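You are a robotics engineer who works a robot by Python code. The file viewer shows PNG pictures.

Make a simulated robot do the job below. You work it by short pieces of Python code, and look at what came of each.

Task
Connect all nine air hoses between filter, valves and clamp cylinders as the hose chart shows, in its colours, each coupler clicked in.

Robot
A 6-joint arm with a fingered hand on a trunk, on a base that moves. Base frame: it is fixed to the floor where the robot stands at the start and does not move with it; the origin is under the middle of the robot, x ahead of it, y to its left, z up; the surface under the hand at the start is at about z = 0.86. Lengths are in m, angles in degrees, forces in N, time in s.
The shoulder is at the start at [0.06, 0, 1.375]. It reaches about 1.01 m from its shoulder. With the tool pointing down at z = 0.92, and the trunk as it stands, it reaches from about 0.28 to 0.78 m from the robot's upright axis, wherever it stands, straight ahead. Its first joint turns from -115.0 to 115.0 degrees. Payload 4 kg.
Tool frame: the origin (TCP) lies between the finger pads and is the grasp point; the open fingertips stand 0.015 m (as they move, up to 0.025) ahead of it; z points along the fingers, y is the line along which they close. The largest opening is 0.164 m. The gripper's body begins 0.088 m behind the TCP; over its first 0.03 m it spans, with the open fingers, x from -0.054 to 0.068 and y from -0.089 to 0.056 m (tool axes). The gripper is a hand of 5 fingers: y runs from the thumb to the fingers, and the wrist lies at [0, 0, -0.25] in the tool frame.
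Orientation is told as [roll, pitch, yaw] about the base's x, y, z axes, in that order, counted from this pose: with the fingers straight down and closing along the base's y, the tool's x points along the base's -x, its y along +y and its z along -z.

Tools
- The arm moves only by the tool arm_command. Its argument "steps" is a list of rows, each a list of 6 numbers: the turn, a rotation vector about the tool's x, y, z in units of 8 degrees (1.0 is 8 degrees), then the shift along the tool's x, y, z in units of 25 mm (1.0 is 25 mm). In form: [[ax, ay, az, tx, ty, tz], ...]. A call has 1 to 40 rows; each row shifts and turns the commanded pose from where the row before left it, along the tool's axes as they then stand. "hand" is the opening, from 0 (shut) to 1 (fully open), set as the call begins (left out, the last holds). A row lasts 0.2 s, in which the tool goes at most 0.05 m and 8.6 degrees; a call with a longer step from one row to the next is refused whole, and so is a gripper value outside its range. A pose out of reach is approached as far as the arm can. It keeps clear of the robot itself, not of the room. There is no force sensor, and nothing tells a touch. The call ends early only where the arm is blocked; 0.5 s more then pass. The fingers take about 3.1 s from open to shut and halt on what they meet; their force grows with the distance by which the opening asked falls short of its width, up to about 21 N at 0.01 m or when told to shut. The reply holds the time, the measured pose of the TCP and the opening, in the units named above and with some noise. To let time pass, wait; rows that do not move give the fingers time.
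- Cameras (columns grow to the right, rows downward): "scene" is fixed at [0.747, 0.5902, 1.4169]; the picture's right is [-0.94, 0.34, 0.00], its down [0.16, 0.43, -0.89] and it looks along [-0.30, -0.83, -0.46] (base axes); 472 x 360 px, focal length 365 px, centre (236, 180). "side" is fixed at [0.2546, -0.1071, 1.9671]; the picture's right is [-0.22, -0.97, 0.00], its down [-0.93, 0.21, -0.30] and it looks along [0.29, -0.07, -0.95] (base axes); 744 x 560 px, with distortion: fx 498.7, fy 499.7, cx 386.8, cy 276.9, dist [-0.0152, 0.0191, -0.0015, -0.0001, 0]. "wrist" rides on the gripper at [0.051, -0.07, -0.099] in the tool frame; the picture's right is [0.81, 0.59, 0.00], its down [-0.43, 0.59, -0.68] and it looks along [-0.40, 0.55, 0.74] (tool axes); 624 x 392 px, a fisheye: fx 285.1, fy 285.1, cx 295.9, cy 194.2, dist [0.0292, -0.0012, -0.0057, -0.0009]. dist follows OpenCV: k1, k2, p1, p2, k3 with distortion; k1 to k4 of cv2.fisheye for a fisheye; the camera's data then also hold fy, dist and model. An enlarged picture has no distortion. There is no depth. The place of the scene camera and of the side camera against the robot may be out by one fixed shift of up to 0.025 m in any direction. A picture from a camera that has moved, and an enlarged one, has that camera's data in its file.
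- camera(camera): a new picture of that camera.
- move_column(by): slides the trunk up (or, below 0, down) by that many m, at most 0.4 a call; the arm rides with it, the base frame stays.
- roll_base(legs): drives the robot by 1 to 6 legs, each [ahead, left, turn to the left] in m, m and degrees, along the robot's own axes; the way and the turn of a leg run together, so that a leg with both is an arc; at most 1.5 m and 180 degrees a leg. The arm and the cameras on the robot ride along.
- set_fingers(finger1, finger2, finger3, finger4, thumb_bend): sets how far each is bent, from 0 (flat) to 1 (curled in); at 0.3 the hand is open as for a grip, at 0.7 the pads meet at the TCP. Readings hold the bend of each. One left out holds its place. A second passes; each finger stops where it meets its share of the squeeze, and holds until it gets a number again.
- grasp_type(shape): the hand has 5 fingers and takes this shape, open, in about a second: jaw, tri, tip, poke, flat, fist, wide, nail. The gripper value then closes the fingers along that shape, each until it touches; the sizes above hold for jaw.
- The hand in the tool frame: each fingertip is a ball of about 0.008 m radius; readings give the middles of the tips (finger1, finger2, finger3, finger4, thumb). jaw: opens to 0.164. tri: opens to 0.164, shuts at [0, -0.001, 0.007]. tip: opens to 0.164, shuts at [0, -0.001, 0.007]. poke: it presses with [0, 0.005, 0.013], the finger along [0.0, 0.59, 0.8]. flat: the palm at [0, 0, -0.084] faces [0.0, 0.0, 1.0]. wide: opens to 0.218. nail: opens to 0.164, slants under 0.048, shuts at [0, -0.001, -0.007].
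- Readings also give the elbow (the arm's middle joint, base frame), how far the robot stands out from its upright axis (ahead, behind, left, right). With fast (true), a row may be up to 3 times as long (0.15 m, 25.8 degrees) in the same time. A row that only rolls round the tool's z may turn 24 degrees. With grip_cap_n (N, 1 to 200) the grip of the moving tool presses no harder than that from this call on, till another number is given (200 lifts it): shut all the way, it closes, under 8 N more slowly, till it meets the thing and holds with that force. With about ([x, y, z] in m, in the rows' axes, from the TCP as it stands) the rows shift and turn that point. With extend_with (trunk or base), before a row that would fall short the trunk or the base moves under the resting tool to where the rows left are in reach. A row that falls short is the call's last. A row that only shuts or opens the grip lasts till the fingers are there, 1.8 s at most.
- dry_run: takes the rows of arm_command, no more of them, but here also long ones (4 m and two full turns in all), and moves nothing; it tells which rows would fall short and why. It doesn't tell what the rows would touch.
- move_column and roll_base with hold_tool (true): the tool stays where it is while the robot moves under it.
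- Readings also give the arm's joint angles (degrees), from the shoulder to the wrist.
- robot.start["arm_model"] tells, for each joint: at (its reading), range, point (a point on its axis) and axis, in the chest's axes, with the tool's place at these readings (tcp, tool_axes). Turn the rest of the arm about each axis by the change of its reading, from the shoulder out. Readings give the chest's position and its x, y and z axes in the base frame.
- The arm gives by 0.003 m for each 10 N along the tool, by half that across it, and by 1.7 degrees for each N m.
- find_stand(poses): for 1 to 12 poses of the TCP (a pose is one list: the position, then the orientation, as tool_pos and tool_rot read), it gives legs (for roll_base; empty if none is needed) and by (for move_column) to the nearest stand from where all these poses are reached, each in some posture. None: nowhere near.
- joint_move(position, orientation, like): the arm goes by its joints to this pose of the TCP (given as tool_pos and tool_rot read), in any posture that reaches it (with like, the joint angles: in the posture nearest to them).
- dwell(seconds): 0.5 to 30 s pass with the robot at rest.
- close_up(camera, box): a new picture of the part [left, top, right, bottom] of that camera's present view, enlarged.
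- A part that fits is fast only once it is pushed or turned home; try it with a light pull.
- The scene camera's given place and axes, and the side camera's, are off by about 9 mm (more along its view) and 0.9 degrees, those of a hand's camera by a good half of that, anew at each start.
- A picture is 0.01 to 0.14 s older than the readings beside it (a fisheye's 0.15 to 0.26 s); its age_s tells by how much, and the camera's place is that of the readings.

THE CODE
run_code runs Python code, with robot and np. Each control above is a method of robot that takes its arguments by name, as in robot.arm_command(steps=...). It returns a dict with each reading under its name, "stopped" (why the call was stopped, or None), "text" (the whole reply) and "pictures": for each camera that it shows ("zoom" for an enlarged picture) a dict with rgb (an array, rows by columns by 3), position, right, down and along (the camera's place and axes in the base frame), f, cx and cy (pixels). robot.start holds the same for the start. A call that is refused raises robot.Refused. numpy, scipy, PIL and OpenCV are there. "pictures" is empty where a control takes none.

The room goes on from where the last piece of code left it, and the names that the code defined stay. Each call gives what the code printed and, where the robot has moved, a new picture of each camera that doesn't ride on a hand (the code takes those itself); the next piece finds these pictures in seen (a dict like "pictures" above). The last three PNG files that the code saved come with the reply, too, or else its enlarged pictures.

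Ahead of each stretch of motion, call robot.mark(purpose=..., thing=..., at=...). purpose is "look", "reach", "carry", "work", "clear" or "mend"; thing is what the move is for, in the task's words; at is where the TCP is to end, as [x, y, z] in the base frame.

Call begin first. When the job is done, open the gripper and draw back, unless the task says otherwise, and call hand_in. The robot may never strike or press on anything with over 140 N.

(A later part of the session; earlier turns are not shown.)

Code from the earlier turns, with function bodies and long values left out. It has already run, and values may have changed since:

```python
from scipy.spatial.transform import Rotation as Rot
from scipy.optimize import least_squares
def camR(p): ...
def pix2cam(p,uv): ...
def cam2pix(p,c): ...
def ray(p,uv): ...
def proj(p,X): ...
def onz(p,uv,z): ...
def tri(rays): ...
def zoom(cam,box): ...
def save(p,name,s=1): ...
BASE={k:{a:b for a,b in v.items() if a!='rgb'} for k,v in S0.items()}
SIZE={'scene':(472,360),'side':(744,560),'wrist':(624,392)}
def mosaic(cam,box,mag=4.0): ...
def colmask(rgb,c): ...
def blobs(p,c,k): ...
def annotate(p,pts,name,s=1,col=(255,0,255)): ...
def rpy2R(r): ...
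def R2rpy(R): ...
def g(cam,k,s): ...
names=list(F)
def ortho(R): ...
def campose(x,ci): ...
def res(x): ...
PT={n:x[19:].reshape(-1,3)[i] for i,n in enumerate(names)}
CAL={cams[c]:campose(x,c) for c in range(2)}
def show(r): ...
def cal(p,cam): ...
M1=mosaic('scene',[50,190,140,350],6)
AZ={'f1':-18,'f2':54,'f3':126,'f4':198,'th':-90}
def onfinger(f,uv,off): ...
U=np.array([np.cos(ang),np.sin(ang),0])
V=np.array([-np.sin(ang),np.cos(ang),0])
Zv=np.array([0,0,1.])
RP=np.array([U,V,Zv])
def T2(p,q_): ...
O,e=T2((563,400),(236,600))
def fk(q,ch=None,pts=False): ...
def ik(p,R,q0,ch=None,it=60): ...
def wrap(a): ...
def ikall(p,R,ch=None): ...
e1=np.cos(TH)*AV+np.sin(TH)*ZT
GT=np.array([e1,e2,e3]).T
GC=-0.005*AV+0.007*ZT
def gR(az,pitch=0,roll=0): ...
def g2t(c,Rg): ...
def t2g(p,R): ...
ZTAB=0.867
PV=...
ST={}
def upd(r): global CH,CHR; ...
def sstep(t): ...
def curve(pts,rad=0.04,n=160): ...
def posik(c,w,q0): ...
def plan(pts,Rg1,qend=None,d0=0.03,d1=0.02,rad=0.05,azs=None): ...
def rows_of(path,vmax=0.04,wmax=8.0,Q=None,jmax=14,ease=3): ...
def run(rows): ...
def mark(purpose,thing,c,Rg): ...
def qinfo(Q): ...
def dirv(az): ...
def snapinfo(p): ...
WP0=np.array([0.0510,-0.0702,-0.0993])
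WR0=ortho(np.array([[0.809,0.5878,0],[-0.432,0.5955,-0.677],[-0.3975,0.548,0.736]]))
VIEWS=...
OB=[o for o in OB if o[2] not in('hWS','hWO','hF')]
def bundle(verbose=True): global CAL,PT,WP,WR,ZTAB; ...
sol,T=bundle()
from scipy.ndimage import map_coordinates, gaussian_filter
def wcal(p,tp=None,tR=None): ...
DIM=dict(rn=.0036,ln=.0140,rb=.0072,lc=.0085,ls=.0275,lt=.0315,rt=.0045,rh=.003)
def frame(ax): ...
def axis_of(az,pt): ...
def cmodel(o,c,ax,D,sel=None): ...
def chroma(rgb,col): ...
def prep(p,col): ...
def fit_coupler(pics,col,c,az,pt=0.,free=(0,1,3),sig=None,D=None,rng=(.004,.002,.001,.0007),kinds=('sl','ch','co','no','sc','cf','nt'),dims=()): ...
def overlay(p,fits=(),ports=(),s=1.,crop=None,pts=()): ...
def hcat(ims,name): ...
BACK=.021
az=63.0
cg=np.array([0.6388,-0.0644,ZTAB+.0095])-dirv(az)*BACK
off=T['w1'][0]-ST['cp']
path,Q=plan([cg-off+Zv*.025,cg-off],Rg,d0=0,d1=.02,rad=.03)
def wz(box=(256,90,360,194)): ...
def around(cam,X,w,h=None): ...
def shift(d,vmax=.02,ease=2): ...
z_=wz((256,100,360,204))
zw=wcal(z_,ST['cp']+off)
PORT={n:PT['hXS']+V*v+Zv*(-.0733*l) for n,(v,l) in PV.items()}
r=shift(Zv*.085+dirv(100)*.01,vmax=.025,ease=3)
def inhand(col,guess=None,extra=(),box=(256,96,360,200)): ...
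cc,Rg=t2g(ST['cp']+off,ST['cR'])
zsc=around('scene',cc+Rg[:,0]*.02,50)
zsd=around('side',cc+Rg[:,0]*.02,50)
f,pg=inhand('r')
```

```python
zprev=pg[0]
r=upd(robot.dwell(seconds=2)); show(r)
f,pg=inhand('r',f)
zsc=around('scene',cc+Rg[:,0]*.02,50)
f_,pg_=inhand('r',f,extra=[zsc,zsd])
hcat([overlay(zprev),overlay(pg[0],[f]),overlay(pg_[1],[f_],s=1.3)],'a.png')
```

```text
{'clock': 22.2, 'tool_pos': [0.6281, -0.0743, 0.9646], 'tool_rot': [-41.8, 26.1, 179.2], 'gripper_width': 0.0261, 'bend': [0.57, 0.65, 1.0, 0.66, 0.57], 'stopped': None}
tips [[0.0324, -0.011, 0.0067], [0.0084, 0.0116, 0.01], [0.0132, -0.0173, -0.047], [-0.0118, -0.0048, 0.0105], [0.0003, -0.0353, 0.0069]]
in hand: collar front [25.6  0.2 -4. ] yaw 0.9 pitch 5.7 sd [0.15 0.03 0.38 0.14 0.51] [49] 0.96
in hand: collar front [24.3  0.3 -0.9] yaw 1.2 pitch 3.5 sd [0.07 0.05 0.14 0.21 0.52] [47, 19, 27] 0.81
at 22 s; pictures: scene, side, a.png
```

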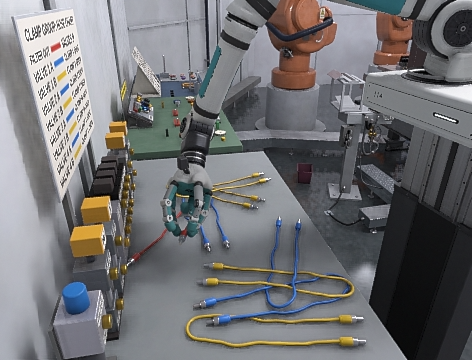

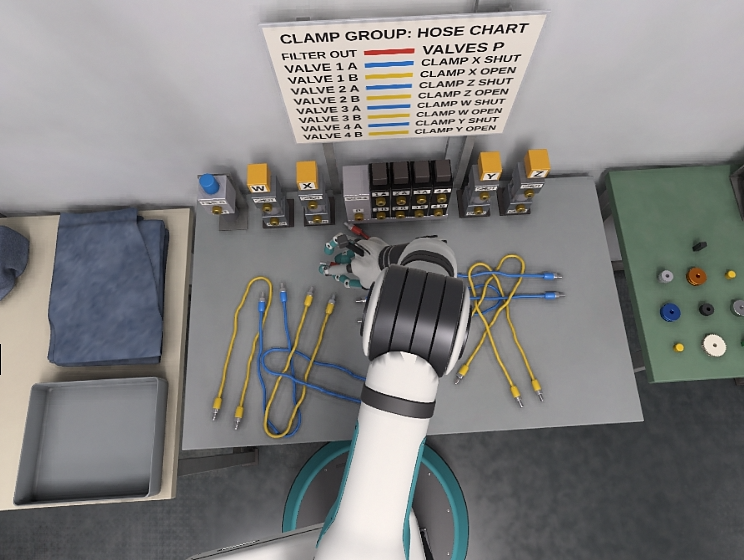

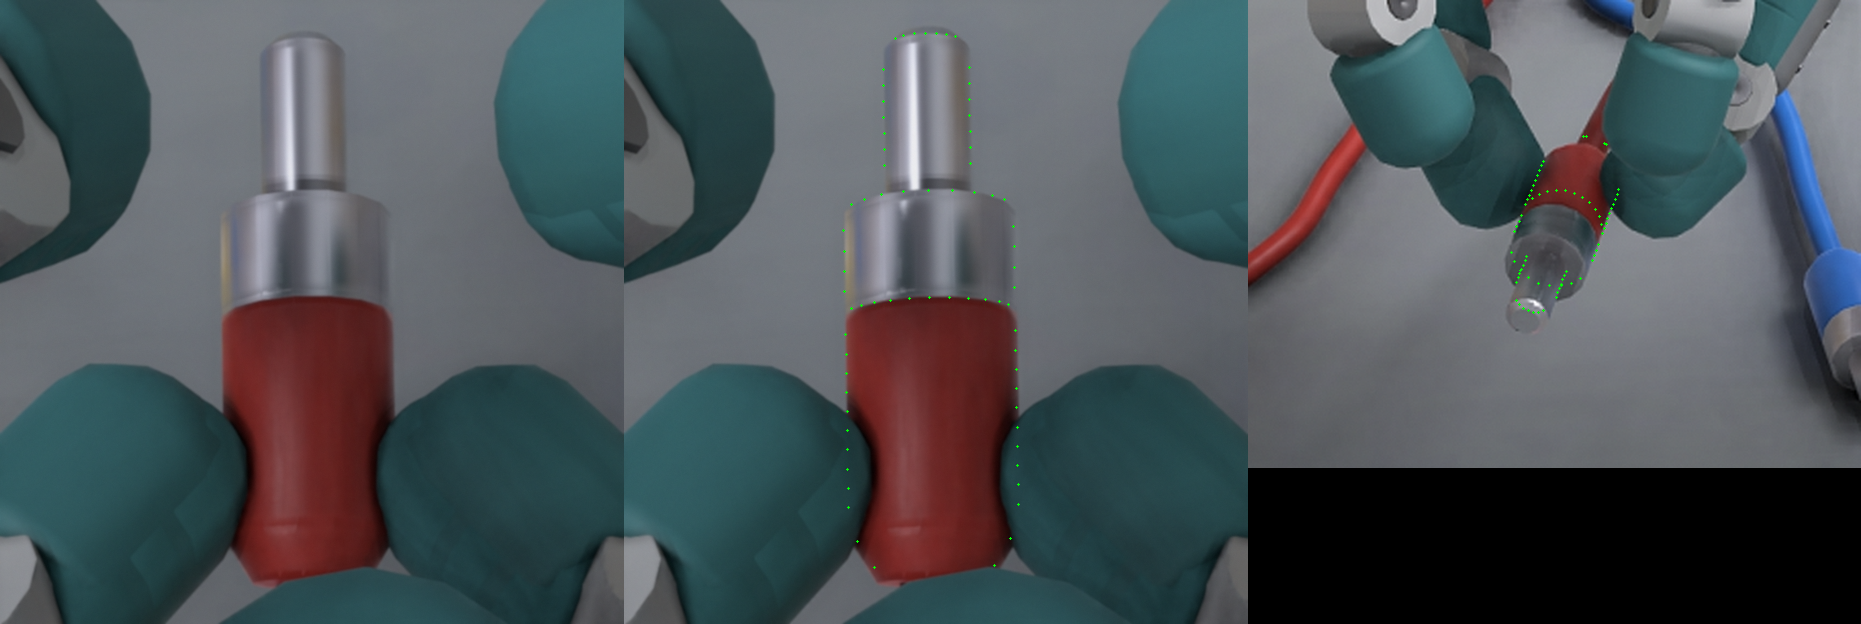

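```python
def set_panel():
    global U,V,RP,PORT,PAZ,O
    X=np.array([PT[n] for n in PV]); d=np.linalg.svd(X[:,:2]-X[:,:2].mean(0))[2][0]; d*=np.sign(d[1])
    V=np.r_[d,0]; U=np.array([d[1],-d[0],0]); RP=np.array([U,V,Zv]); PAZ=np.degrees(np.arctan2(U[1],U[0])); O=PT['hXS']
    vv=np.polyfit([PV[n][0] for n in PV],(X-O)@V,1); print('panel az',PAZ,vv)
    PORT={n:O+V*(v*vv[0]+vv[1])+Zv*(-.0733*l) for n,(v,l) in PV.items()}
set_panel(); print({n:np.round((PORT[n]-O)@V,4) for n in PV})
def rad(a,rho,z): return [rho*np.cos(np.radians(a)),rho*np.sin(np.radians(a)),z]
SPH=[(rad(a,.045,-.087),.012) for a in AZ.values()]+[(rad(a,.06,-.039),.011) for a in(-18,-90)]+[(rad(a,.049,-.009),.009) for a in(-18,-90)]+[(rad(a,.035,.007),.009) for a in(-18,-90)]
SPH+=[(rad(a,.055,-.038),.01) for a in(54,198)]+[(rad(a,.024,.007),.008) for a in(54,198)]+[(rad(126,.026,-.04),.01),([0,0,-.115],.056),([0,0,-.18],.04),([0,0,-.25],.05),([.051,-.07,-.115],.028)]
SC=np.array([s[0] for s in SPH]); SR=np.array([s[1] for s in SPH])
def clear(path,held=True):
    um=[];zm=[]
    for p,R in path:
        X=SC@R.T+p; r=SR
        if held: X=np.r_[X,[p+R@(GC+e1*.036)]]; r=np.r_[SR,.004]
        um.append(((X-O)@U+r).max()); zm.append((X[:,2]-r).min()-ZTAB)
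    k=np.linspace(0,len(path)-1,11).astype(int); print('max u (mm)',np.round(np.array(um)[k]*1000),'worst',round(max(um)*1000)); print('min h (mm)',np.round(np.array(zm)[k]*1000),'worst',round(min(zm)*1000))
    print('nose pitch',[round(np.degrees(np.arcsin((path[i][1]@e1)[2]))) for i in k])
def standoff(n,f,gap,roll=0):
    Rc=gR(PAZ,0,roll); Rg=Rc@gR(f['az'],f['pt']).T; return PORT[n]-U*(gap+DIM['ln'])-Rg@f['c'],Rg
c1,Rg1=standoff('F',dict(c=np.array([.0255,0,-.004]),az=1,pt=5),.02); print(ikall(*g2t(c1,Rg1)))
path,Q=plan([O-U*.13+V*.08+Zv*.02,c1-off-U*.04,c1-off],Rg1,qend=np.array([-19,63,90,53,-27,115.]),d0=0,d1=.025,rad=.08); qinfo(Q); clear(path)
rows=rows_of(path,Q=Q,vmax=.03,wmax=7); print(len(rows)); print(robot.dry_run(steps=rows)['text']); print(np.round(Q[::16]))
```

```text
panel az -9.945168744158778 [1.0135 0.0003]
{'F': np.float64(0.208), 'WS': np.float64(0.0994), 'WO': np.float64(0.0994), 'XS': np.float64(0.0003), 'XO': np.float64(0.0003), 'P': np.float64(-0.0972), '1B': np.float64(-0.1483), '2B': np.float64(-0.1933), '3B': np.float64(-0.2381), '4B': np.float64(-0.2827), '1A': np.float64(-0.1483), '2A': np.float64(-0.1933), '3A': np.float64(-0.2381), '4A': np.float64(-0.2827), 'YS': np.float64(-0.3766), 'YO': np.float64(-0.3766), 'ZS': np.float64(-0.4758), 'ZO': np.float64(-0.4758)}
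[(array([ -21.,   59.,   93., -115.,   24.,  -74.]), True), (array([-21.,  59.,  93.,  65., -24., 106.]), True)]
q min [-22.  48.  91.  61. -25.  -5.] max [ 27.  65. 106.  70.  52. 111.] end [-21.  59.  93.  66. -24. 105.] ok True
max u (mm) [-80. -78. -73. -70. -68. -67. -68. -69. -64. -47. -19.] worst -19
min h (mm) [ 84.  92. 101. 107. 111. 114. 117. 118. 118. 117. 116.] worst 84
nose pitch [0, -5, -11, -18, -23, -24, -22, -17, -11, -6, -5]
16
every row is in reach
fingertips at the last pose, as now bent (base frame): [[0.76, 0.143, 1.012], [0.741, 0.153, 0.988], [0.723, 0.17, 1.047], [0.746, 0.179, 0.988], [0.768, 0.183, 1.012]]
[[ 27.  65.  91.  70.  52.  -5.]
 [ 22.  61.  94.  70.  47.   3.]
 [ 17.  57.  98.  69.  39.  15.]
 [ 10.  53. 101.  68.  30.  29.]
 [  4.  50. 104.  66.  19.  44.]
 [ -3.  48. 105.  65.   9.  60.]
 [-10.  49. 106.  64.  -2.  76.]
 [-15.  51. 104.  63. -11.  90.]
 [-20.  54. 102.  62. -19. 102.]
 [-22.  57.  98.  61. -25. 110.]]
at 22 s; pictures: scene, side
```

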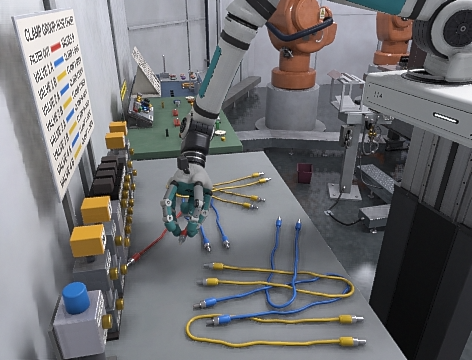

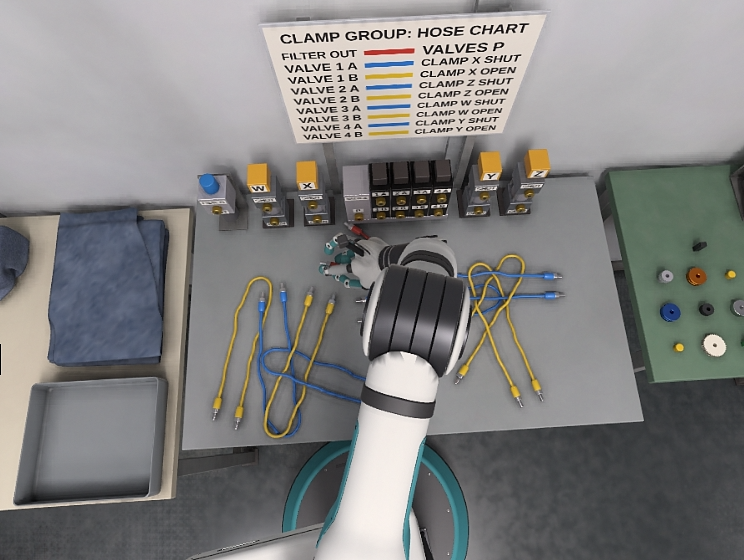

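```python
rows=rows_of(path,Q=Q,vmax=.025,wmax=6,jmax=10)
r=run(rows); show(r)
cc,Rg=t2g(ST['cp']+off,ST['cR'])
zsc=around('scene',PORT['F']-U*.03,60); zsd=around('side',PORT['F']-U*.03,60)
f,pg=inhand('r',f,box=(246,40,376,200))
hcat([overlay(pg[0],[f]),overlay(zsc,ports=[PORT['F']],s=1.7),overlay(zsd,ports=[PORT['F']],s=.8)],'a.png')
```

```text
t 27.1 pinch [0.7406 0.1683 0.9897] err(mm,g-frame) [ 1.   1.3 -0.1] rot [-0.27  0.06  0.24] q [-21.3  59.2  92.7  65.6 -23.6 104.8]
{'clock': 27.1, 'tool_pos': [0.7395, 0.1686, 0.9982], 'tool_rot': [-36.8, 23.9, 107.4], 'gripper_width': 0.0261, 'bend': [0.57, 0.69, 1.0, 0.7, 0.57], 'stopped': None}
tips [[0.0324, -0.011, 0.0067], [0.0041, 0.007, 0.0082], [0.0132, -0.0173, -0.047], [-0.0068, -0.0019, 0.0065], [0.0003, -0.0353, 0.0069]]
in hand: collar front [28.  -2.1 -3.6] yaw -0.5 pitch 8.2 sd [ 2.42  1.6   4.9   9.52 14.69] [4] 1.0
at 27 s; pictures: scene, side
```

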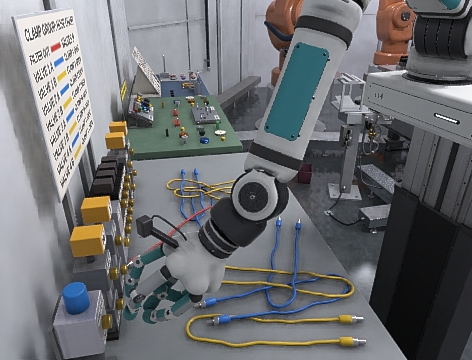

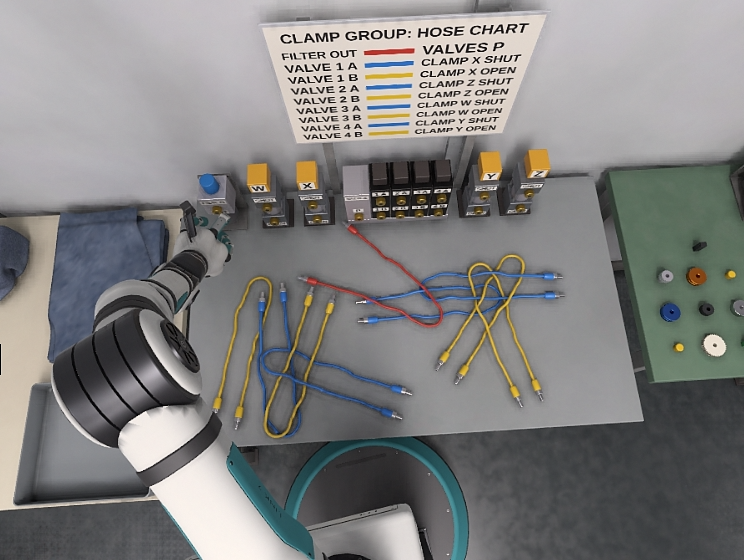

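```python
a_=cal(zoom('side',[275,200,455,335]),'side'); save(a_,'a.png',1.5)
b_=cal(zoom('side',[390,250,510,340]),'side'); save(b_,'b.png',1.3)
w=robot.camera(camera='wrist')['pictures']['wrist']; save(w,'c.png',2)
```

```text
at 27 s; pictures: a.png, b.png, c.png
```

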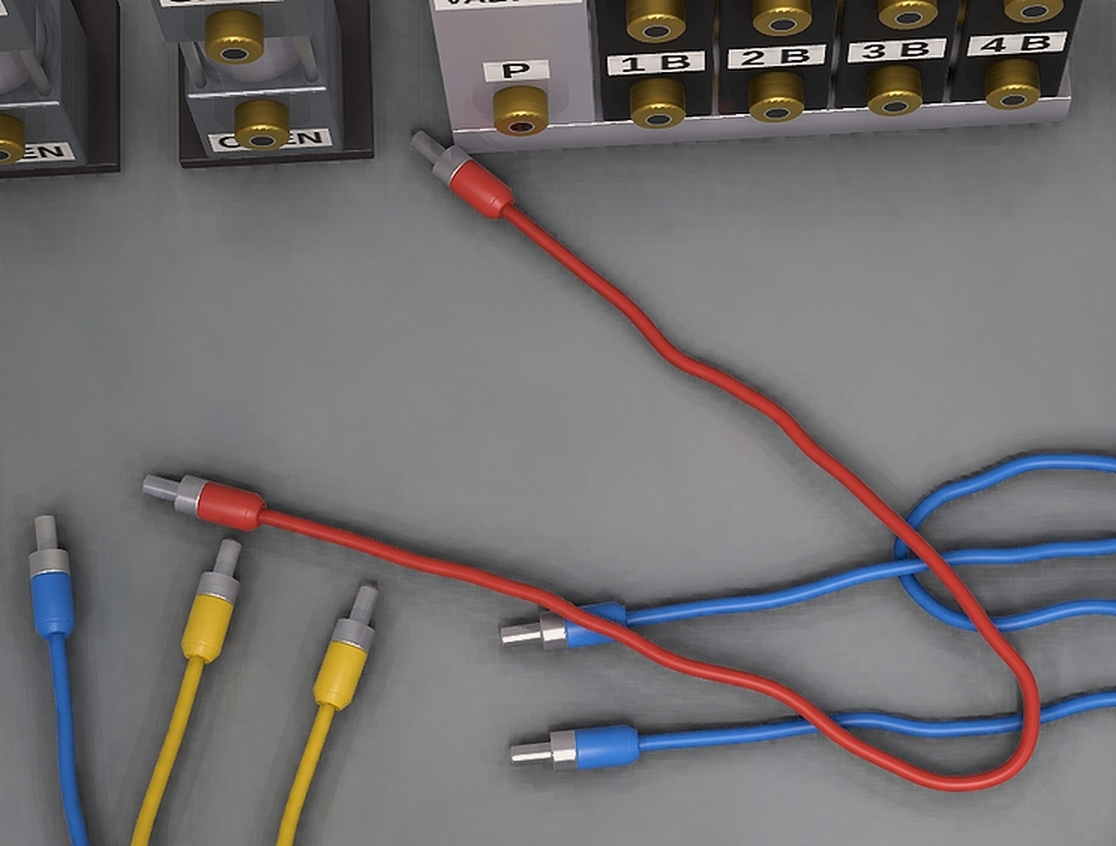

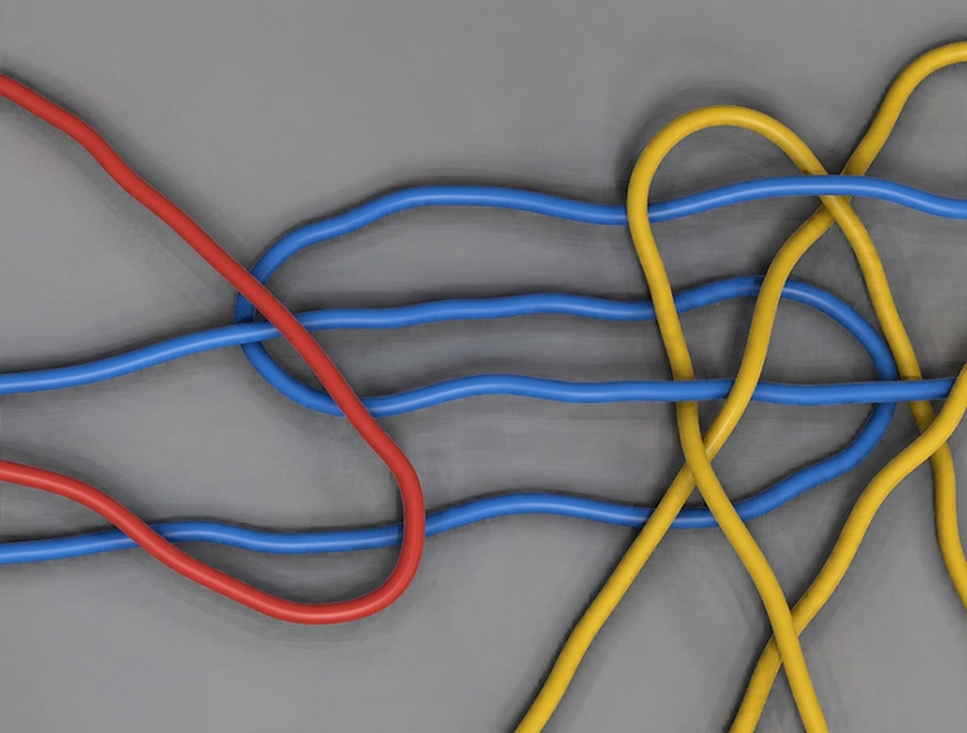

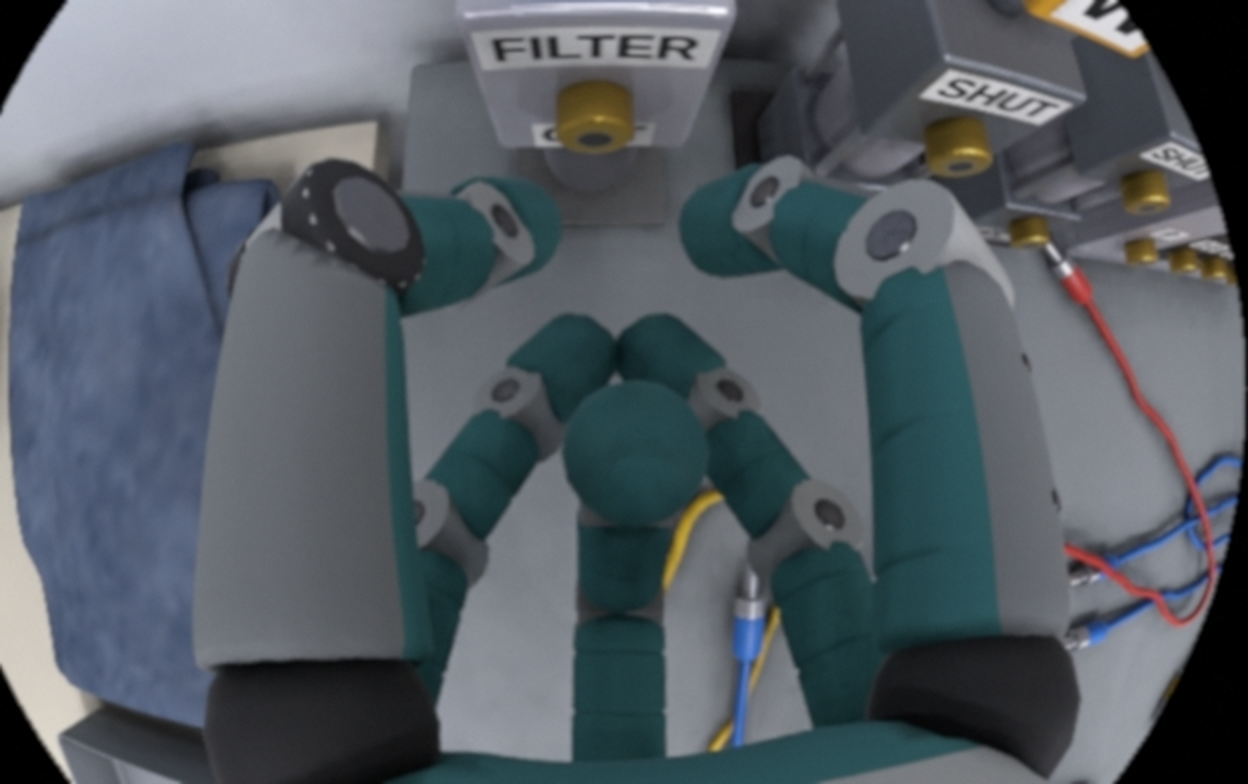

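```python
def fit_port(p,X,rng=.006):
    """pixel of the hole's centre; returns a 3D point on that ray nearest X"""
    o=np.array(p['position']); rgb=p['rgb'].astype(np.float32); ye=gaussian_filter(chroma(p['rgb'],'y'),.7); gr=gaussian_filter(np.log(rgb.mean(2)+15),.6)
    A=np.linspace(0,2*np.pi,32,endpoint=False); ring=lambda r:proj(p,[X+r*(V*np.cos(a)+Zv*np.sin(a)) for a in A])
    c0=proj(p,X)[0]; ppm=p['f']/((X-o)@np.array(p['along'])); m=rng*ppm
    inn=np.r_[ring(.0012),ring(.0028)]; out=np.r_[ring(.0058),ring(.0075)]; st=max(.7,m/22); g_=np.arange(-m,m+.1,st); D=np.array([[a,b] for a in g_ for b in g_])
    sm=lambda im,P:map_coordinates(im,(P[None]+D[:,None]).reshape(-1,2).T[::-1],order=1,mode='nearest').reshape(len(D),-1)
    s=np.minimum(sm(ye,out),.25).mean(1)-np.clip(sm(ye,inn),0,.25).mean(1)-.03*(sm(gr,inn).mean(1)-sm(gr,out).mean(1)); k=np.argmax(s); d=D[k]; sc=s[k]; r0=.0039
    for it in range(3):
        rs=np.arange(.0022,.0056,.00005); L=np.array([ring(r) for r in rs])+d
        v=map_coordinates(gr,L.reshape(-1,2).T[::-1],order=1,mode='nearest').reshape(len(rs),-1); gd=np.gradient(v,axis=0); j=gd.argmax(0); E=L[j,np.arange(len(A))]
        base=ring(1e-3)-c0; t=np.roll(base,-1,0)-np.roll(base,1,0); n=np.c_[t[:,1],-t[:,0]]; n/=np.linalg.norm(n,axis=1)[:,None]
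        so=least_squares(lambda y:((c0+y[:2]+base*y[2]-E)*n).sum(1),np.r_[d,r0*1e3],loss='cauchy',f_scale=.5); d=so.x[:2]; r0=so.x[2]*1e-3
    uv=c0+d; dd=ray(p,uv)[1][0]; return dict(uv=uv,X=o+dd*((X-o)@dd),r=r0,score=sc,rms=float(np.median(np.abs(so.fun))))
def wrist_at(X,w=70):
    b=wcal(dict(BASE['wrist']),ST['cp']+off,ST['cR']); u,v=proj(b,X)[0]; u=np.clip(u,w/2,624-w/2); v=np.clip(v,w/2,392-w/2)
    return snapinfo(zoom('wrist',[u-w/2,v-w/2,u+w/2,v+w/2]))
def newview(name,z): VIEWS[name]=((ST['p']+ST['cp']+off)/2,ortho(camR(z)).T@WR0)
def crop(im,uv,w,s=1): return im.crop((int(uv[0]*s-w/2),int(uv[1]*s-w/2),int(uv[0]*s+w/2),int(uv[1]*s+w/2)))
ims=[]; NEW=[]
for n in ('F','WS','XS'):
    z=wrist_at(PORT[n]); q=wcal(z,ST['cp']+off,ST['cR']); fp=fit_port(q,PORT[n],.008); print(n,np.round(RP@(fp['X']-PORT[n])*1000,1),fp['r'],fp['score'],fp['rms']); ims.append(crop(overlay(q,ports=[fp['X']]),fp['uv'],260))
    NEW.append(('wrist','w2','h'+n,pix2cam(z,fp['uv'])[0],.001))
newview('w2',z)
ims2=[]
for n in PV:
    q=around('side',PORT[n],40); fp=fit_port(q,PORT[n],.004); print(n,np.round(RP@(fp['X']-PORT[n])*1000,1),round(fp['r'],4),round(fp['score'],2),round(fp['rms'],2)); ims2.append(crop(overlay(q,ports=[fp['X']]),fp['uv'],100))
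    NEW.append(('side',None,'h'+n,pix2cam(q,fp['uv'])[0],.0002))
hcat(ims,'a.png'); hcat(ims2,'b.png')
```

```text
F [-1.6  4.4 -0.8] 0.0042366518272441275 0.21340515 0.7917788804638942
WS [-1.7  1.6 -2. ] 0.004173599443607091 0.17133838 0.5751289374751074
XS [-2.   0.7 -2. ] 0.003959107931947701 0.09318102 0.34789641976020247
F [0.  1.  0.3] 0.0043 0.22 0.24
WS [ 0.1 -0.   0.1] 0.0042 0.23 0.35
WO [-0.4  0.2 -0.1] 0.0042 0.22 0.32
XS [ 0.2 -0.4  0.1] 0.0042 0.23 0.46
XO [-0.4 -0.1 -0.2] 0.0042 0.22 0.33
P [-0.3  0.  -0.1] 0.0042 0.2 0.31
1B [-0.3 -0.5 -0.1] 0.0042 0.22 0.32
2B [-0.3 -0.1 -0.1] 0.0042 0.22 0.29
3B [-0.2  0.1 -0.1] 0.0042 0.22 0.35
4B [-0.1  0.1 -0.1] 0.0042 0.22 0.27
1A [ 0.3 -0.9  0.1] 0.0042 0.22 0.25
2A [ 0.3 -0.6  0.2] 0.0042 0.22 0.3
3A [ 0.3 -0.4  0.2] 0.0042 0.22 0.38
4A [ 0.3 -0.5  0.2] 0.0042 0.22 0.25
YS [ 0.3 -0.7  0.3] 0.0042 0.23 0.34
YO [-0.1 -0.1 -0. ] 0.0042 0.22 0.35
ZS [ 0.3 -0.5  0.3] 0.0042 0.22 0.24
ZO [-0.1  0.2 -0.1] 0.0042 0.21 0.25
at 27 s; pictures: a.png, b.png
```

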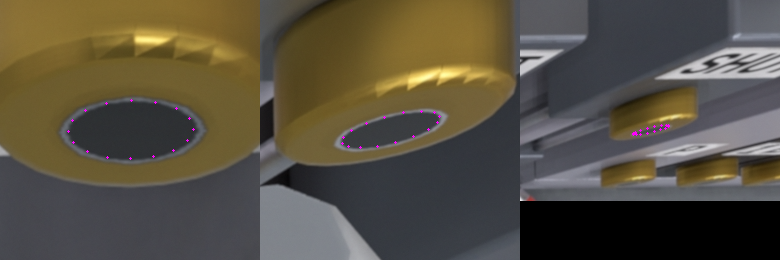

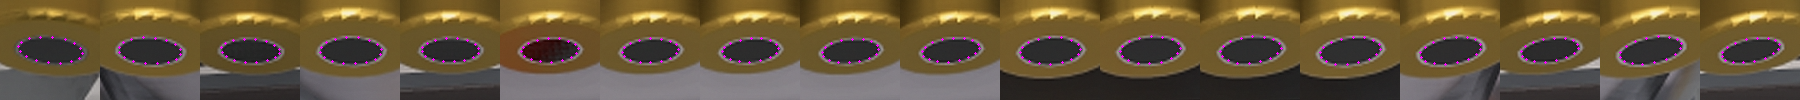

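```python
OB=[o for o in OB if not(o[0]=='side' and isinstance(o[2],str) and o[2][0]=='h')]+NEW
for n,uv in (('WS',(527,655)),('WO',(573,893)),('F',(481,1022))): OB.append(('scene',None,'h'+n,pix2cam(M1,(np.array(uv)+.5)/1.3-.5)[0],.0006))
OB=[o for o in OB if not(isinstance(o[2],str) and o[2] in PV)]
OB=[(c,v,n,d,s*(2 if isinstance(n,str) and n in names[:18] and v=='w0' else 1)) for c,v,n,d,s in OB]
COL={'F':0,'WS':1,'WO':1,'XS':2,'XO':2,'P':3,'1B':4,'1A':4,'2B':5,'2A':5,'3B':6,'3A':6,'4B':7,'4A':7,'YS':8,'YO':8,'ZS':9,'ZO':9}
def bundle():
    global CAL,WP,WR,ZTAB,PT,U,V,RP,PORT,PAZ,O,TV
    nm=sorted({o[2] for o in OB if isinstance(o[2],str) and o[2][0]!='h'}); vs=list(VIEWS); n1=19+6*len(vs); n0=n1+14
    ix={n:i for i,n in enumerate(nm)}; Xi=np.array([PT[n] for n in nm]); O0=O.copy()
    B={c:(np.array(BASE[c]['position']),ortho(camR(BASE[c]))) for c in('side','scene')}
    def unpack(x):
        rm=Rot.from_rotvec(np.array([x[3:6],x[9:12],x[15:18]]+[x[19+6*i+3:19+6*i+6] for i in range(len(vs))])).as_matrix()
        C={c:(B[c][0]+x[6*i:6*i+3],B[c][1]@rm[i].T) for i,c in enumerate(('side','scene'))}
        T={v:(VIEWS[v][0]+x[19+6*i:19+6*i+3],rm[3+i]@VIEWS[v][1]) for i,v in enumerate(vs)}
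        y=x[n1:n0]; u=np.array([np.cos(y[0]),np.sin(y[0]),0]); v=np.array([-u[1],u[0],0])
        H={n:O0+u*y[1]+Zv*(y[2]-y[3]*PV[n][1])+v*y[4+COL[n]] for n in PV}
        return C,WP0+x[12:15],WR0@rm[2].T,T,x[n0:].reshape(-1,3),H,u,v
    def res(x):
        C,wp,wr,T,X,H,_,_=unpack(x); r=[]
        for c,v,n,d,s in OB:
            P=(H[n[1:]] if n[0]=='h' else X[ix[n]]) if isinstance(n,str) else T[v][0]+T[v][1]@n[1]
            u=wr@(T[v][1].T@(P-T[v][0])-wp) if c=='wrist' else C[c][1]@(P-C[c][0])
            r.append((u/np.sqrt(u@u)-d)/s)
        r+=[x[0:3]/.015,x[3:6]/.012,x[6:9]/.015,x[9:12]/.012,x[12:15]/.004,x[15:18]/.007,[(x[18]-.86)/.008]]
        for i in range(len(vs)): r+=[x[19+6*i:19+6*i+3]/.0007,x[19+6*i+3:19+6*i+6]/.0015]
        r.append([(X[ix[n],2]-x[18]-.0073)/.0012 for n in names[:18]]+[(X[ix['cornerNL'],2]-x[18])/.002])
        return np.concatenate(r)
    vcol=np.zeros(10)
    for n in PV: vcol[COL[n]]=(PORT[n]-O)@V
    x0=np.r_[np.zeros(18),ZTAB,np.zeros(6*len(vs)),np.radians(PAZ),0,0,.0733,vcol,Xi.ravel()]
    sol=least_squares(res,x0,loss='soft_l1',x_scale=.001,max_nfev=40); CAL,WP,WR,TV,X,PORT,U,V=unpack(sol.x); ZTAB=sol.x[18]; PT=dict(PT); PT.update(zip(nm,X))
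    O=PORT['XS']; RP=np.array([U,V,Zv]); PAZ=np.degrees(sol.x[n1]); sd=np.sqrt(np.diag(np.linalg.inv(sol.jac.T@sol.jac)))
    print(sol.x[:18].reshape(3,6),'\nwrist sd',sd[12:18],'ZTAB',round(ZTAB,4),round(sd[18],4),'rms',round(np.sqrt(np.mean(sol.fun**2)),2),'PAZ',round(PAZ,2),'O',O,'gap',round(sol.x[n1+3],4),'v',sol.x[n1+4:n0]-sol.x[n1+6])
    rr=np.linalg.norm(sol.fun[:3*len(OB)].reshape(-1,3),axis=1)
    print('worst',[(OB[i][0],OB[i][1],OB[i][2] if isinstance(OB[i][2],str) else 'tip',float(round(rr[i],1))) for i in np.argsort(-rr)[:6]])
bundle(); print({v:np.round((TV[v][0]-VIEWS[v][0])*1000,1) for v in VIEWS}, TV['w2'][0]-ST['cp'])
def find(col,uv,uvtip,cam='side',w=44):
    b=cal(dict(BASE[cam]),cam); c=onz(b,uv,ZTAB+.0073)[0]; t=onz(b,uvtip,ZTAB+.0073)[0]; az=np.degrees(np.arctan2(*(t-c)[1::-1]))
    q=around(cam,c+dirv(az)*.01,w); f=fit_coupler([q],col,c+dirv(az)*.02,az); print(col,'collar front',f['c'],'uv',np.round((RP@(f['c']-O))[:2],3),'az %.1f'%f['az'],f['n'],round(f['inl'],2)); return f,overlay(q,[f],s=.7)
fy,i1=find('y',(308.5,300.5),(312,287)); fr,i2=find('r',(312,281.5),(298,278)); fr0,i3=find('r',(352.7,230.5),(342,221.5)); hcat([i1,i2,i3],'a.png')
```

```text
[[ 0.0043  0.0108  0.0116 -0.0019 -0.0054  0.0002]
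 [ 0.0131  0.0129  0.0157 -0.0043  0.0012 -0.0137]
 [-0.0086  0.0018  0.0037 -0.0009 -0.0026 -0.0032]] 
wrist sd [0.0009 0.001  0.0012 0.0026 0.0024 0.0023] ZTAB 0.8614 0.0013 rms 0.43 PAZ -9.55 O [ 0.7625 -0.0457  0.9832] gap 0.0749 v [ 0.2097  0.0999  0.     -0.0979 -0.1498 -0.1948 -0.2397 -0.2846 -0.3795 -0.4793]
worst [('scene', None, 'hF', 2.8), ('scene', None, 'hXS', 1.8), ('scene', 'w0', 'tip', 1.7), ('scene', 'w0', 'tip', 1.6), ('scene', 'w0', 'r1', 1.5), ('scene', 'w0', 'b6', 1.4)]
{'w0': array([ 0.2, -0. ,  0.1]), 'w1': array([-0.3,  0.6, -0.2]), 'w2': array([ 0. , -0.6,  0. ])} [ 0.0005 -0.0005 -0.0003]
y collar front [0.6093 0.0034 0.8687] uv [-0.159  0.023] az -26.3 [51] 0.91
r collar front [0.6455 0.0124 0.8687] uv [-0.125  0.038] az 61.2 [59] 0.97
r collar front [ 0.757  -0.1118  0.8687] uv [ 0.005 -0.066] az 36.7 [56] 0.95
at 27 s; pictures: a.png
```

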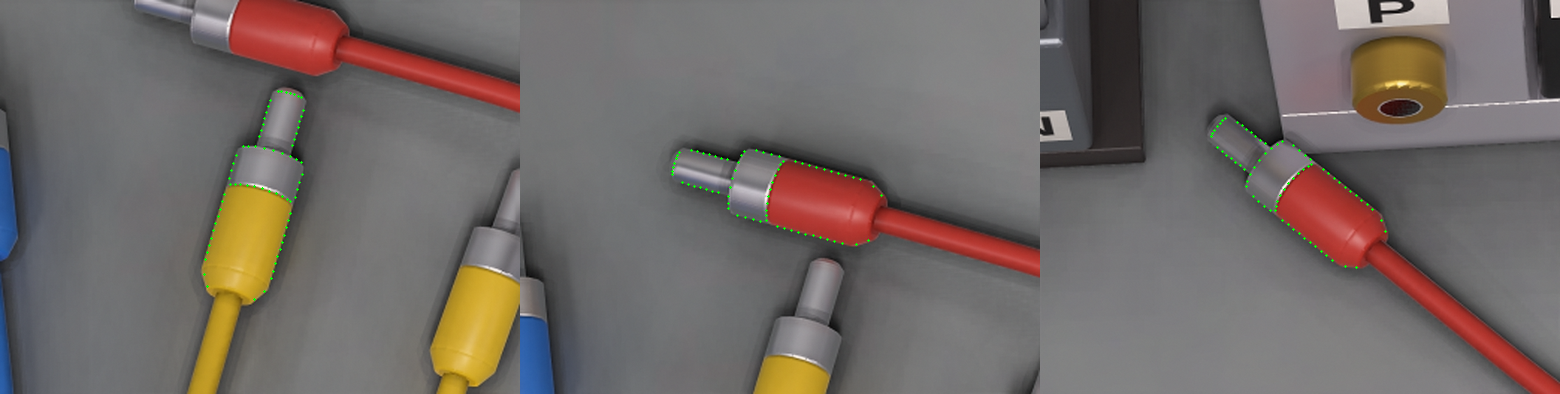

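```python
off=np.array([0.0002,-0.0003,-0.0003]); BACK=.0195
def goal_pick(f,h=.0075): return np.r_[f['c'][:2],ZTAB+h]-dirv(f['az'])*BACK,gR(f['az'])
cg,Rg=goal_pick(fy); print(ikall(*g2t(cg,Rg)))
cc,_=t2g(ST['cp'],ST['cR'])
path,Q=plan([cc-U*.05,cg-off+Zv*.07,cg-off+Zv*.004],Rg,d0=.01,d1=.04,rad=.06); qinfo(Q); clear(path,False)
mark('reach','yellow hose, coupler for CLAMP X OPEN',cg,Rg)
r=upd(robot.set_fingers(finger2=0.62,finger4=0.62))
r=run(rows_of(path,Q=Q,vmax=.03,ease=4)); show(r)
WB=(256,100,360,204)
za=wz(WB)
r=shift([0,0,-.004]); show(r)
zb=wz(WB)
def tealedges(z):
    m=colmask(z['rgb'],'t'); H,W=m.shape; out=[]
    L=m[330:560,:300]; R_=m[330:560,312:]
    xl=np.where(L.sum(0)>6)[0].max(); xr=312+np.where(R_.sum(0)>6)[0].min()
    yl=330+np.where(L[:,max(0,xl-130):].sum(1)>6)[0].min(); yr=330+np.where(R_[:,:xr-312+130].sum(1)>6)[0].min(); return xl,xr,xr-xl,yl,yr
f0=dict(c=np.array([BACK,0,0]),az=0,pt=0)
f,pg=inhand('y',f0,box=WB)
hcat([overlay(za),overlay(pg[0],[f]),overlay(around('scene',cg,45),s=1.4)],'a.png')
```

```text
[(array([ -14.,   72.,  110., -141.,   49.,  -34.]), True), (array([-14.,  72., 110.,  39., -49., 146.]), True)]
q min [-23.  56.  93.  40. -49. 106.] max [-14.  71. 117.  65. -24. 146.] end [-14.  71. 111.  40. -49. 146.] ok True
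max u (mm) [ -24.  -51.  -74.  -89. -100. -110. -120. -129. -137. -142. -142.] worst -24
min h (mm) [119. 118. 114. 107.  99.  92.  85.  75.  57.  31.   2.] worst 2
nose pitch [-5, -5, -4, -4, -3, -2, -1, -1, 0, 0, 0]
t 31.4 pinch [0.5915 0.0127 0.8735] err(mm,g-frame) [-0.3  0.3  0.3] rot [0.16 0.12 0.22] q [-14.5  70.5 111.   39.6 -49.  145.5]
{'clock': 31.4, 'tool_pos': [0.5898, 0.0135, 0.8819], 'tool_rot': [-41.9, 25.7, 89.9], 'gripper_width': 0.026, 'bend': [0.57, 0.62, 1.0, 0.62, 0.57], 'stopped': None}
tips [[0.0324, -0.011, 0.0067], [0.0142, 0.0189, 0.0067], [0.0132, -0.0173, -0.047], [-0.0233, -0.008, 0.0059], [0.0003, -0.0353, 0.0069]]
t 32.1 pinch [0.5939 0.0136 0.8697] err(mm,g-frame) [1.5 2.1 0.5] rot [0.16 0.12 0.22] q [-14.5  71.1 110.4  39.6 -49.  145.5]
{'clock': 32.1, 'tool_pos': [0.5922, 0.0144, 0.8781], 'tool_rot': [-41.9, 25.7, 89.9], 'gripper_width': 0.026, 'bend': [0.57, 0.63, 1.0, 0.62, 0.57], 'stopped': None}
tips [[0.0324, -0.011, 0.0067], [0.0144, 0.0191, 0.0057], [0.0132, -0.0173, -0.047], [-0.0233, -0.008, 0.0059], [0.0003, -0.0353, 0.0069]]
in hand: collar front [18.2  0.9  0.6] yaw 0.5 pitch -1.0 sd [0.26 0.05 0.69 0.2  0.77] [62] 0.9
at 32 s; pictures: scene, side, a.png
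```

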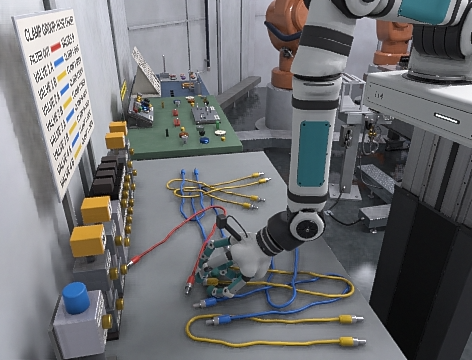

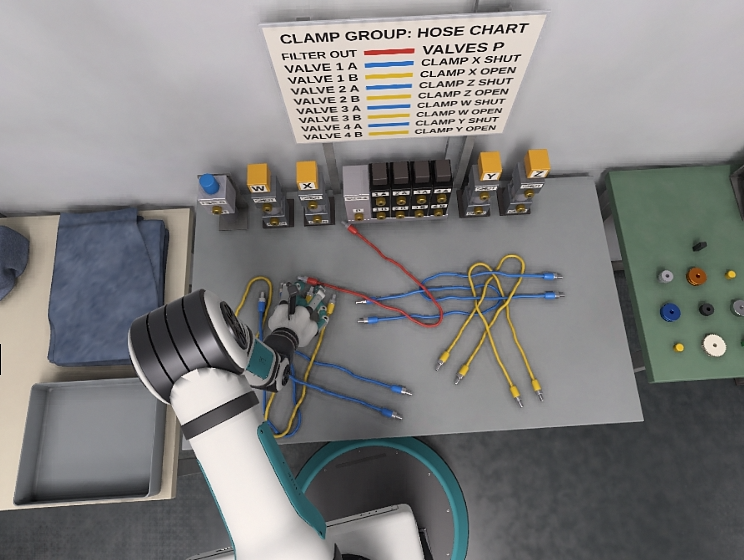

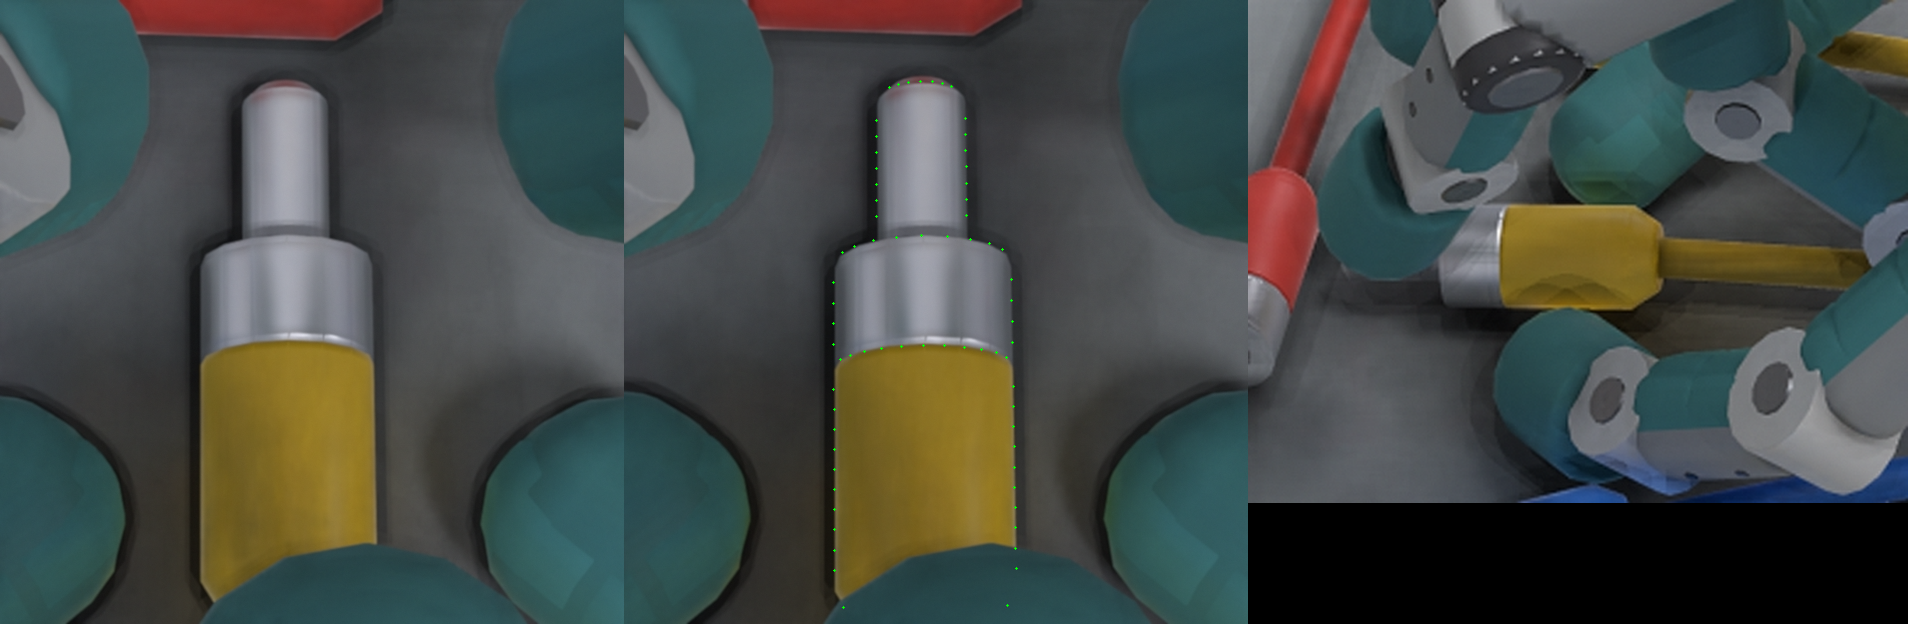

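```python
r=upd(robot.set_fingers(finger2=0.7,finger4=0.7)); show(r)
f,pg=inhand('y',f0,box=WB); i1=overlay(pg[0],[f]); print(tealedges(pg[0]))
mark('carry','yellow hose, coupler for CLAMP X OPEN',PORT['XO']-U*.024,gR(PAZ))
cc,Rg=t2g(ST['cp'],ST['cR'])
path,Q=plan([cc+Zv*.025,cc+Zv*.04+Rg[:,0]*.02],Rg,rad=.02)
r=run(rows_of(path,Q=Q,vmax=.015)); show(r)
f,pg=inhand('y',f,box=WB); print(tealedges(pg[0]))
cc,Rg=t2g(ST['cp']+off,ST['cR'])
hcat([i1,overlay(pg[0],[f]),overlay(around('scene',cc,45),s=1.4)],'a.png')
```

```text
{'clock': 33.4, 'tool_pos': [0.5909, 0.013, 0.8783], 'tool_rot': [-41.7, 25.8, 89.9], 'gripper_width': 0.0258, 'bend': [0.57, 0.65, 1.0, 0.67, 0.57], 'stopped': None}
tips [[0.0324, -0.011, 0.0067], [0.0091, 0.0139, 0.008], [0.0132, -0.0173, -0.047], [-0.0101, -0.0053, 0.0091], [0.0003, -0.0353, 0.0069]]
in hand: collar front [20.5 -3.7  0.9] yaw -4.7 pitch 0.3 sd [0.22 0.06 0.56 0.13 0.71] [54] 0.95
(np.int64(253), np.int64(320), np.int64(67), np.int64(344), np.int64(432))
t 35.1 pinch [0.6097 0.0032 0.9093] err(mm,g-frame) [ 0.3 -0.2  0.1] rot [0.12 0.2  0.18] q [-12.4  64.9 113.   39.6 -46.2 142.5]
{'clock': 35.1, 'tool_pos': [0.6081, 0.004, 0.9177], 'tool_rot': [-41.8, 25.7, 89.9], 'gripper_width': 0.0258, 'bend': [0.57, 0.66, 1.0, 0.67, 0.57], 'stopped': None}
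tips [[0.0324, -0.011, 0.0067], [0.0102, 0.0124, 0.0077], [0.0132, -0.0173, -0.047], [-0.0122, -0.0007, 0.0083], [0.0003, -0.0353, 0.0069]]
in hand: collar front [24.1 -3.5 -5.7] yaw -1.6 pitch 8.5 sd [0.28 0.11 1.62 0.31 4.03] [15] 0.9
(np.int64(266), np.int64(322), np.int64(56), np.int64(379), np.int64(405))
at 36 s; pictures: scene, side, a.png
```

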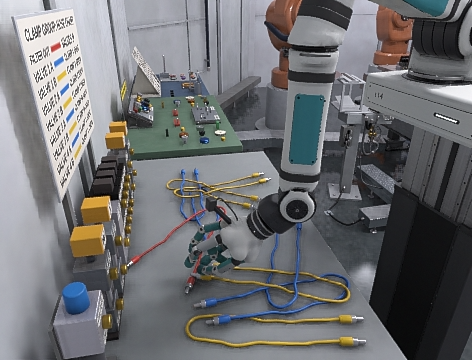

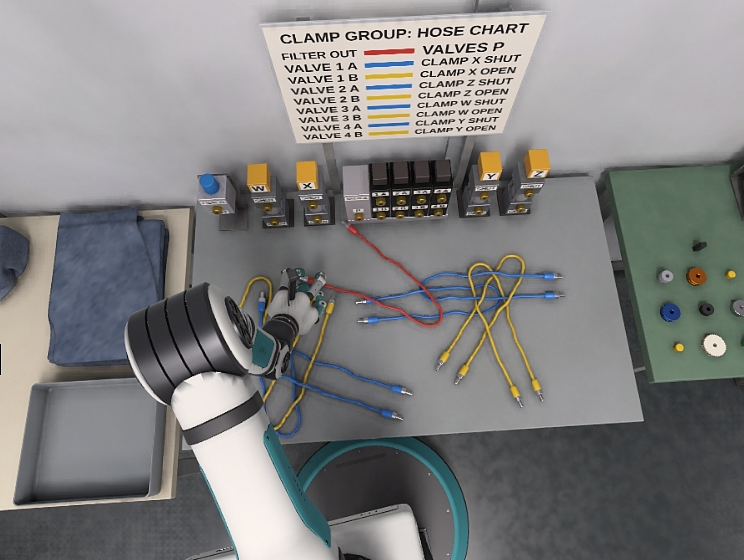

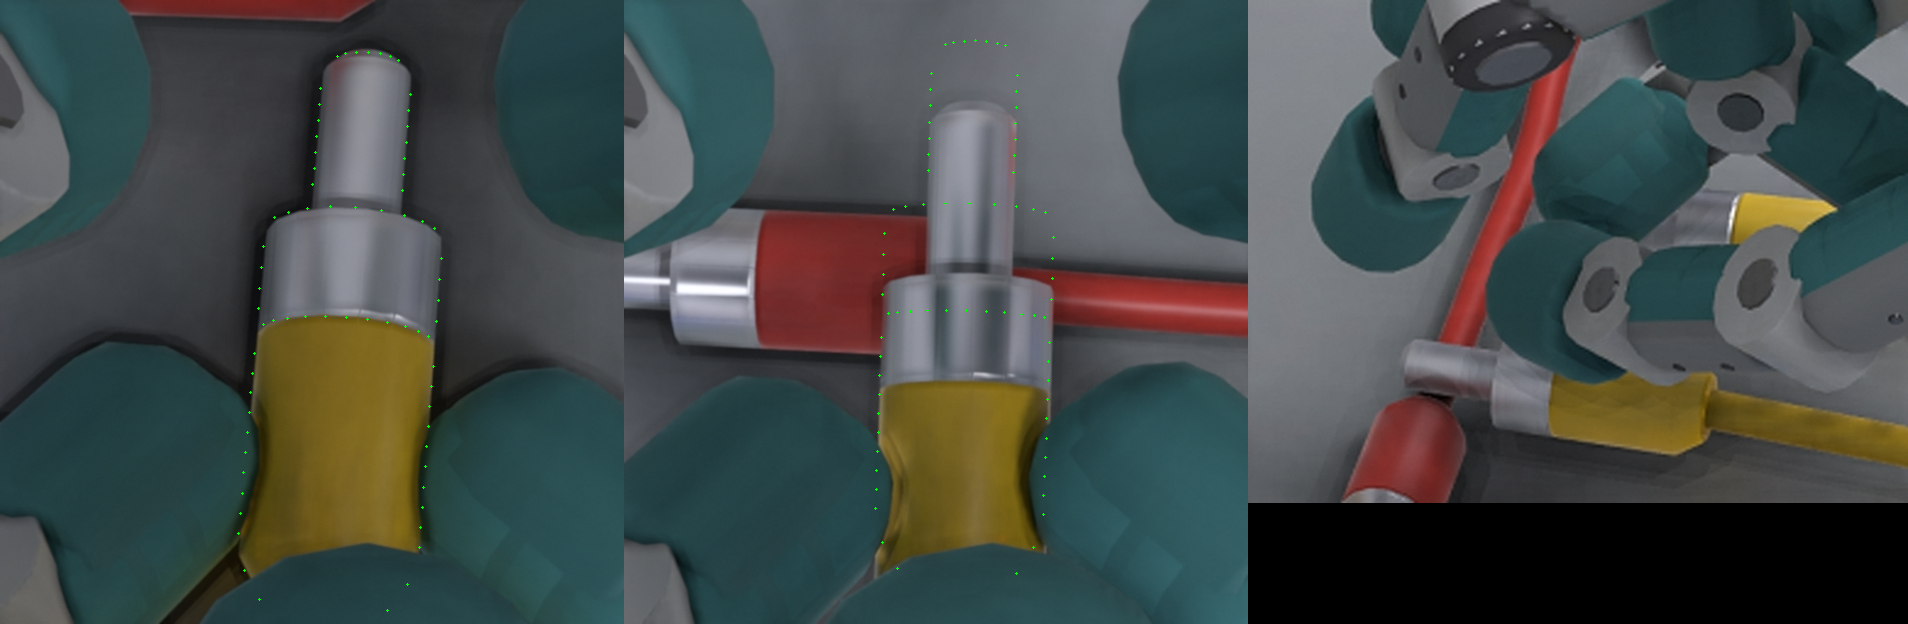

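```python
w=robot.camera(camera='wrist')['pictures']['wrist']; save(w,'c.png',1.5)
hcat([overlay(wz(WB)),overlay(around('scene',cc,90),s=1.7)],'a.png')
```

```text
at 36 s; pictures: c.png, a.png
```

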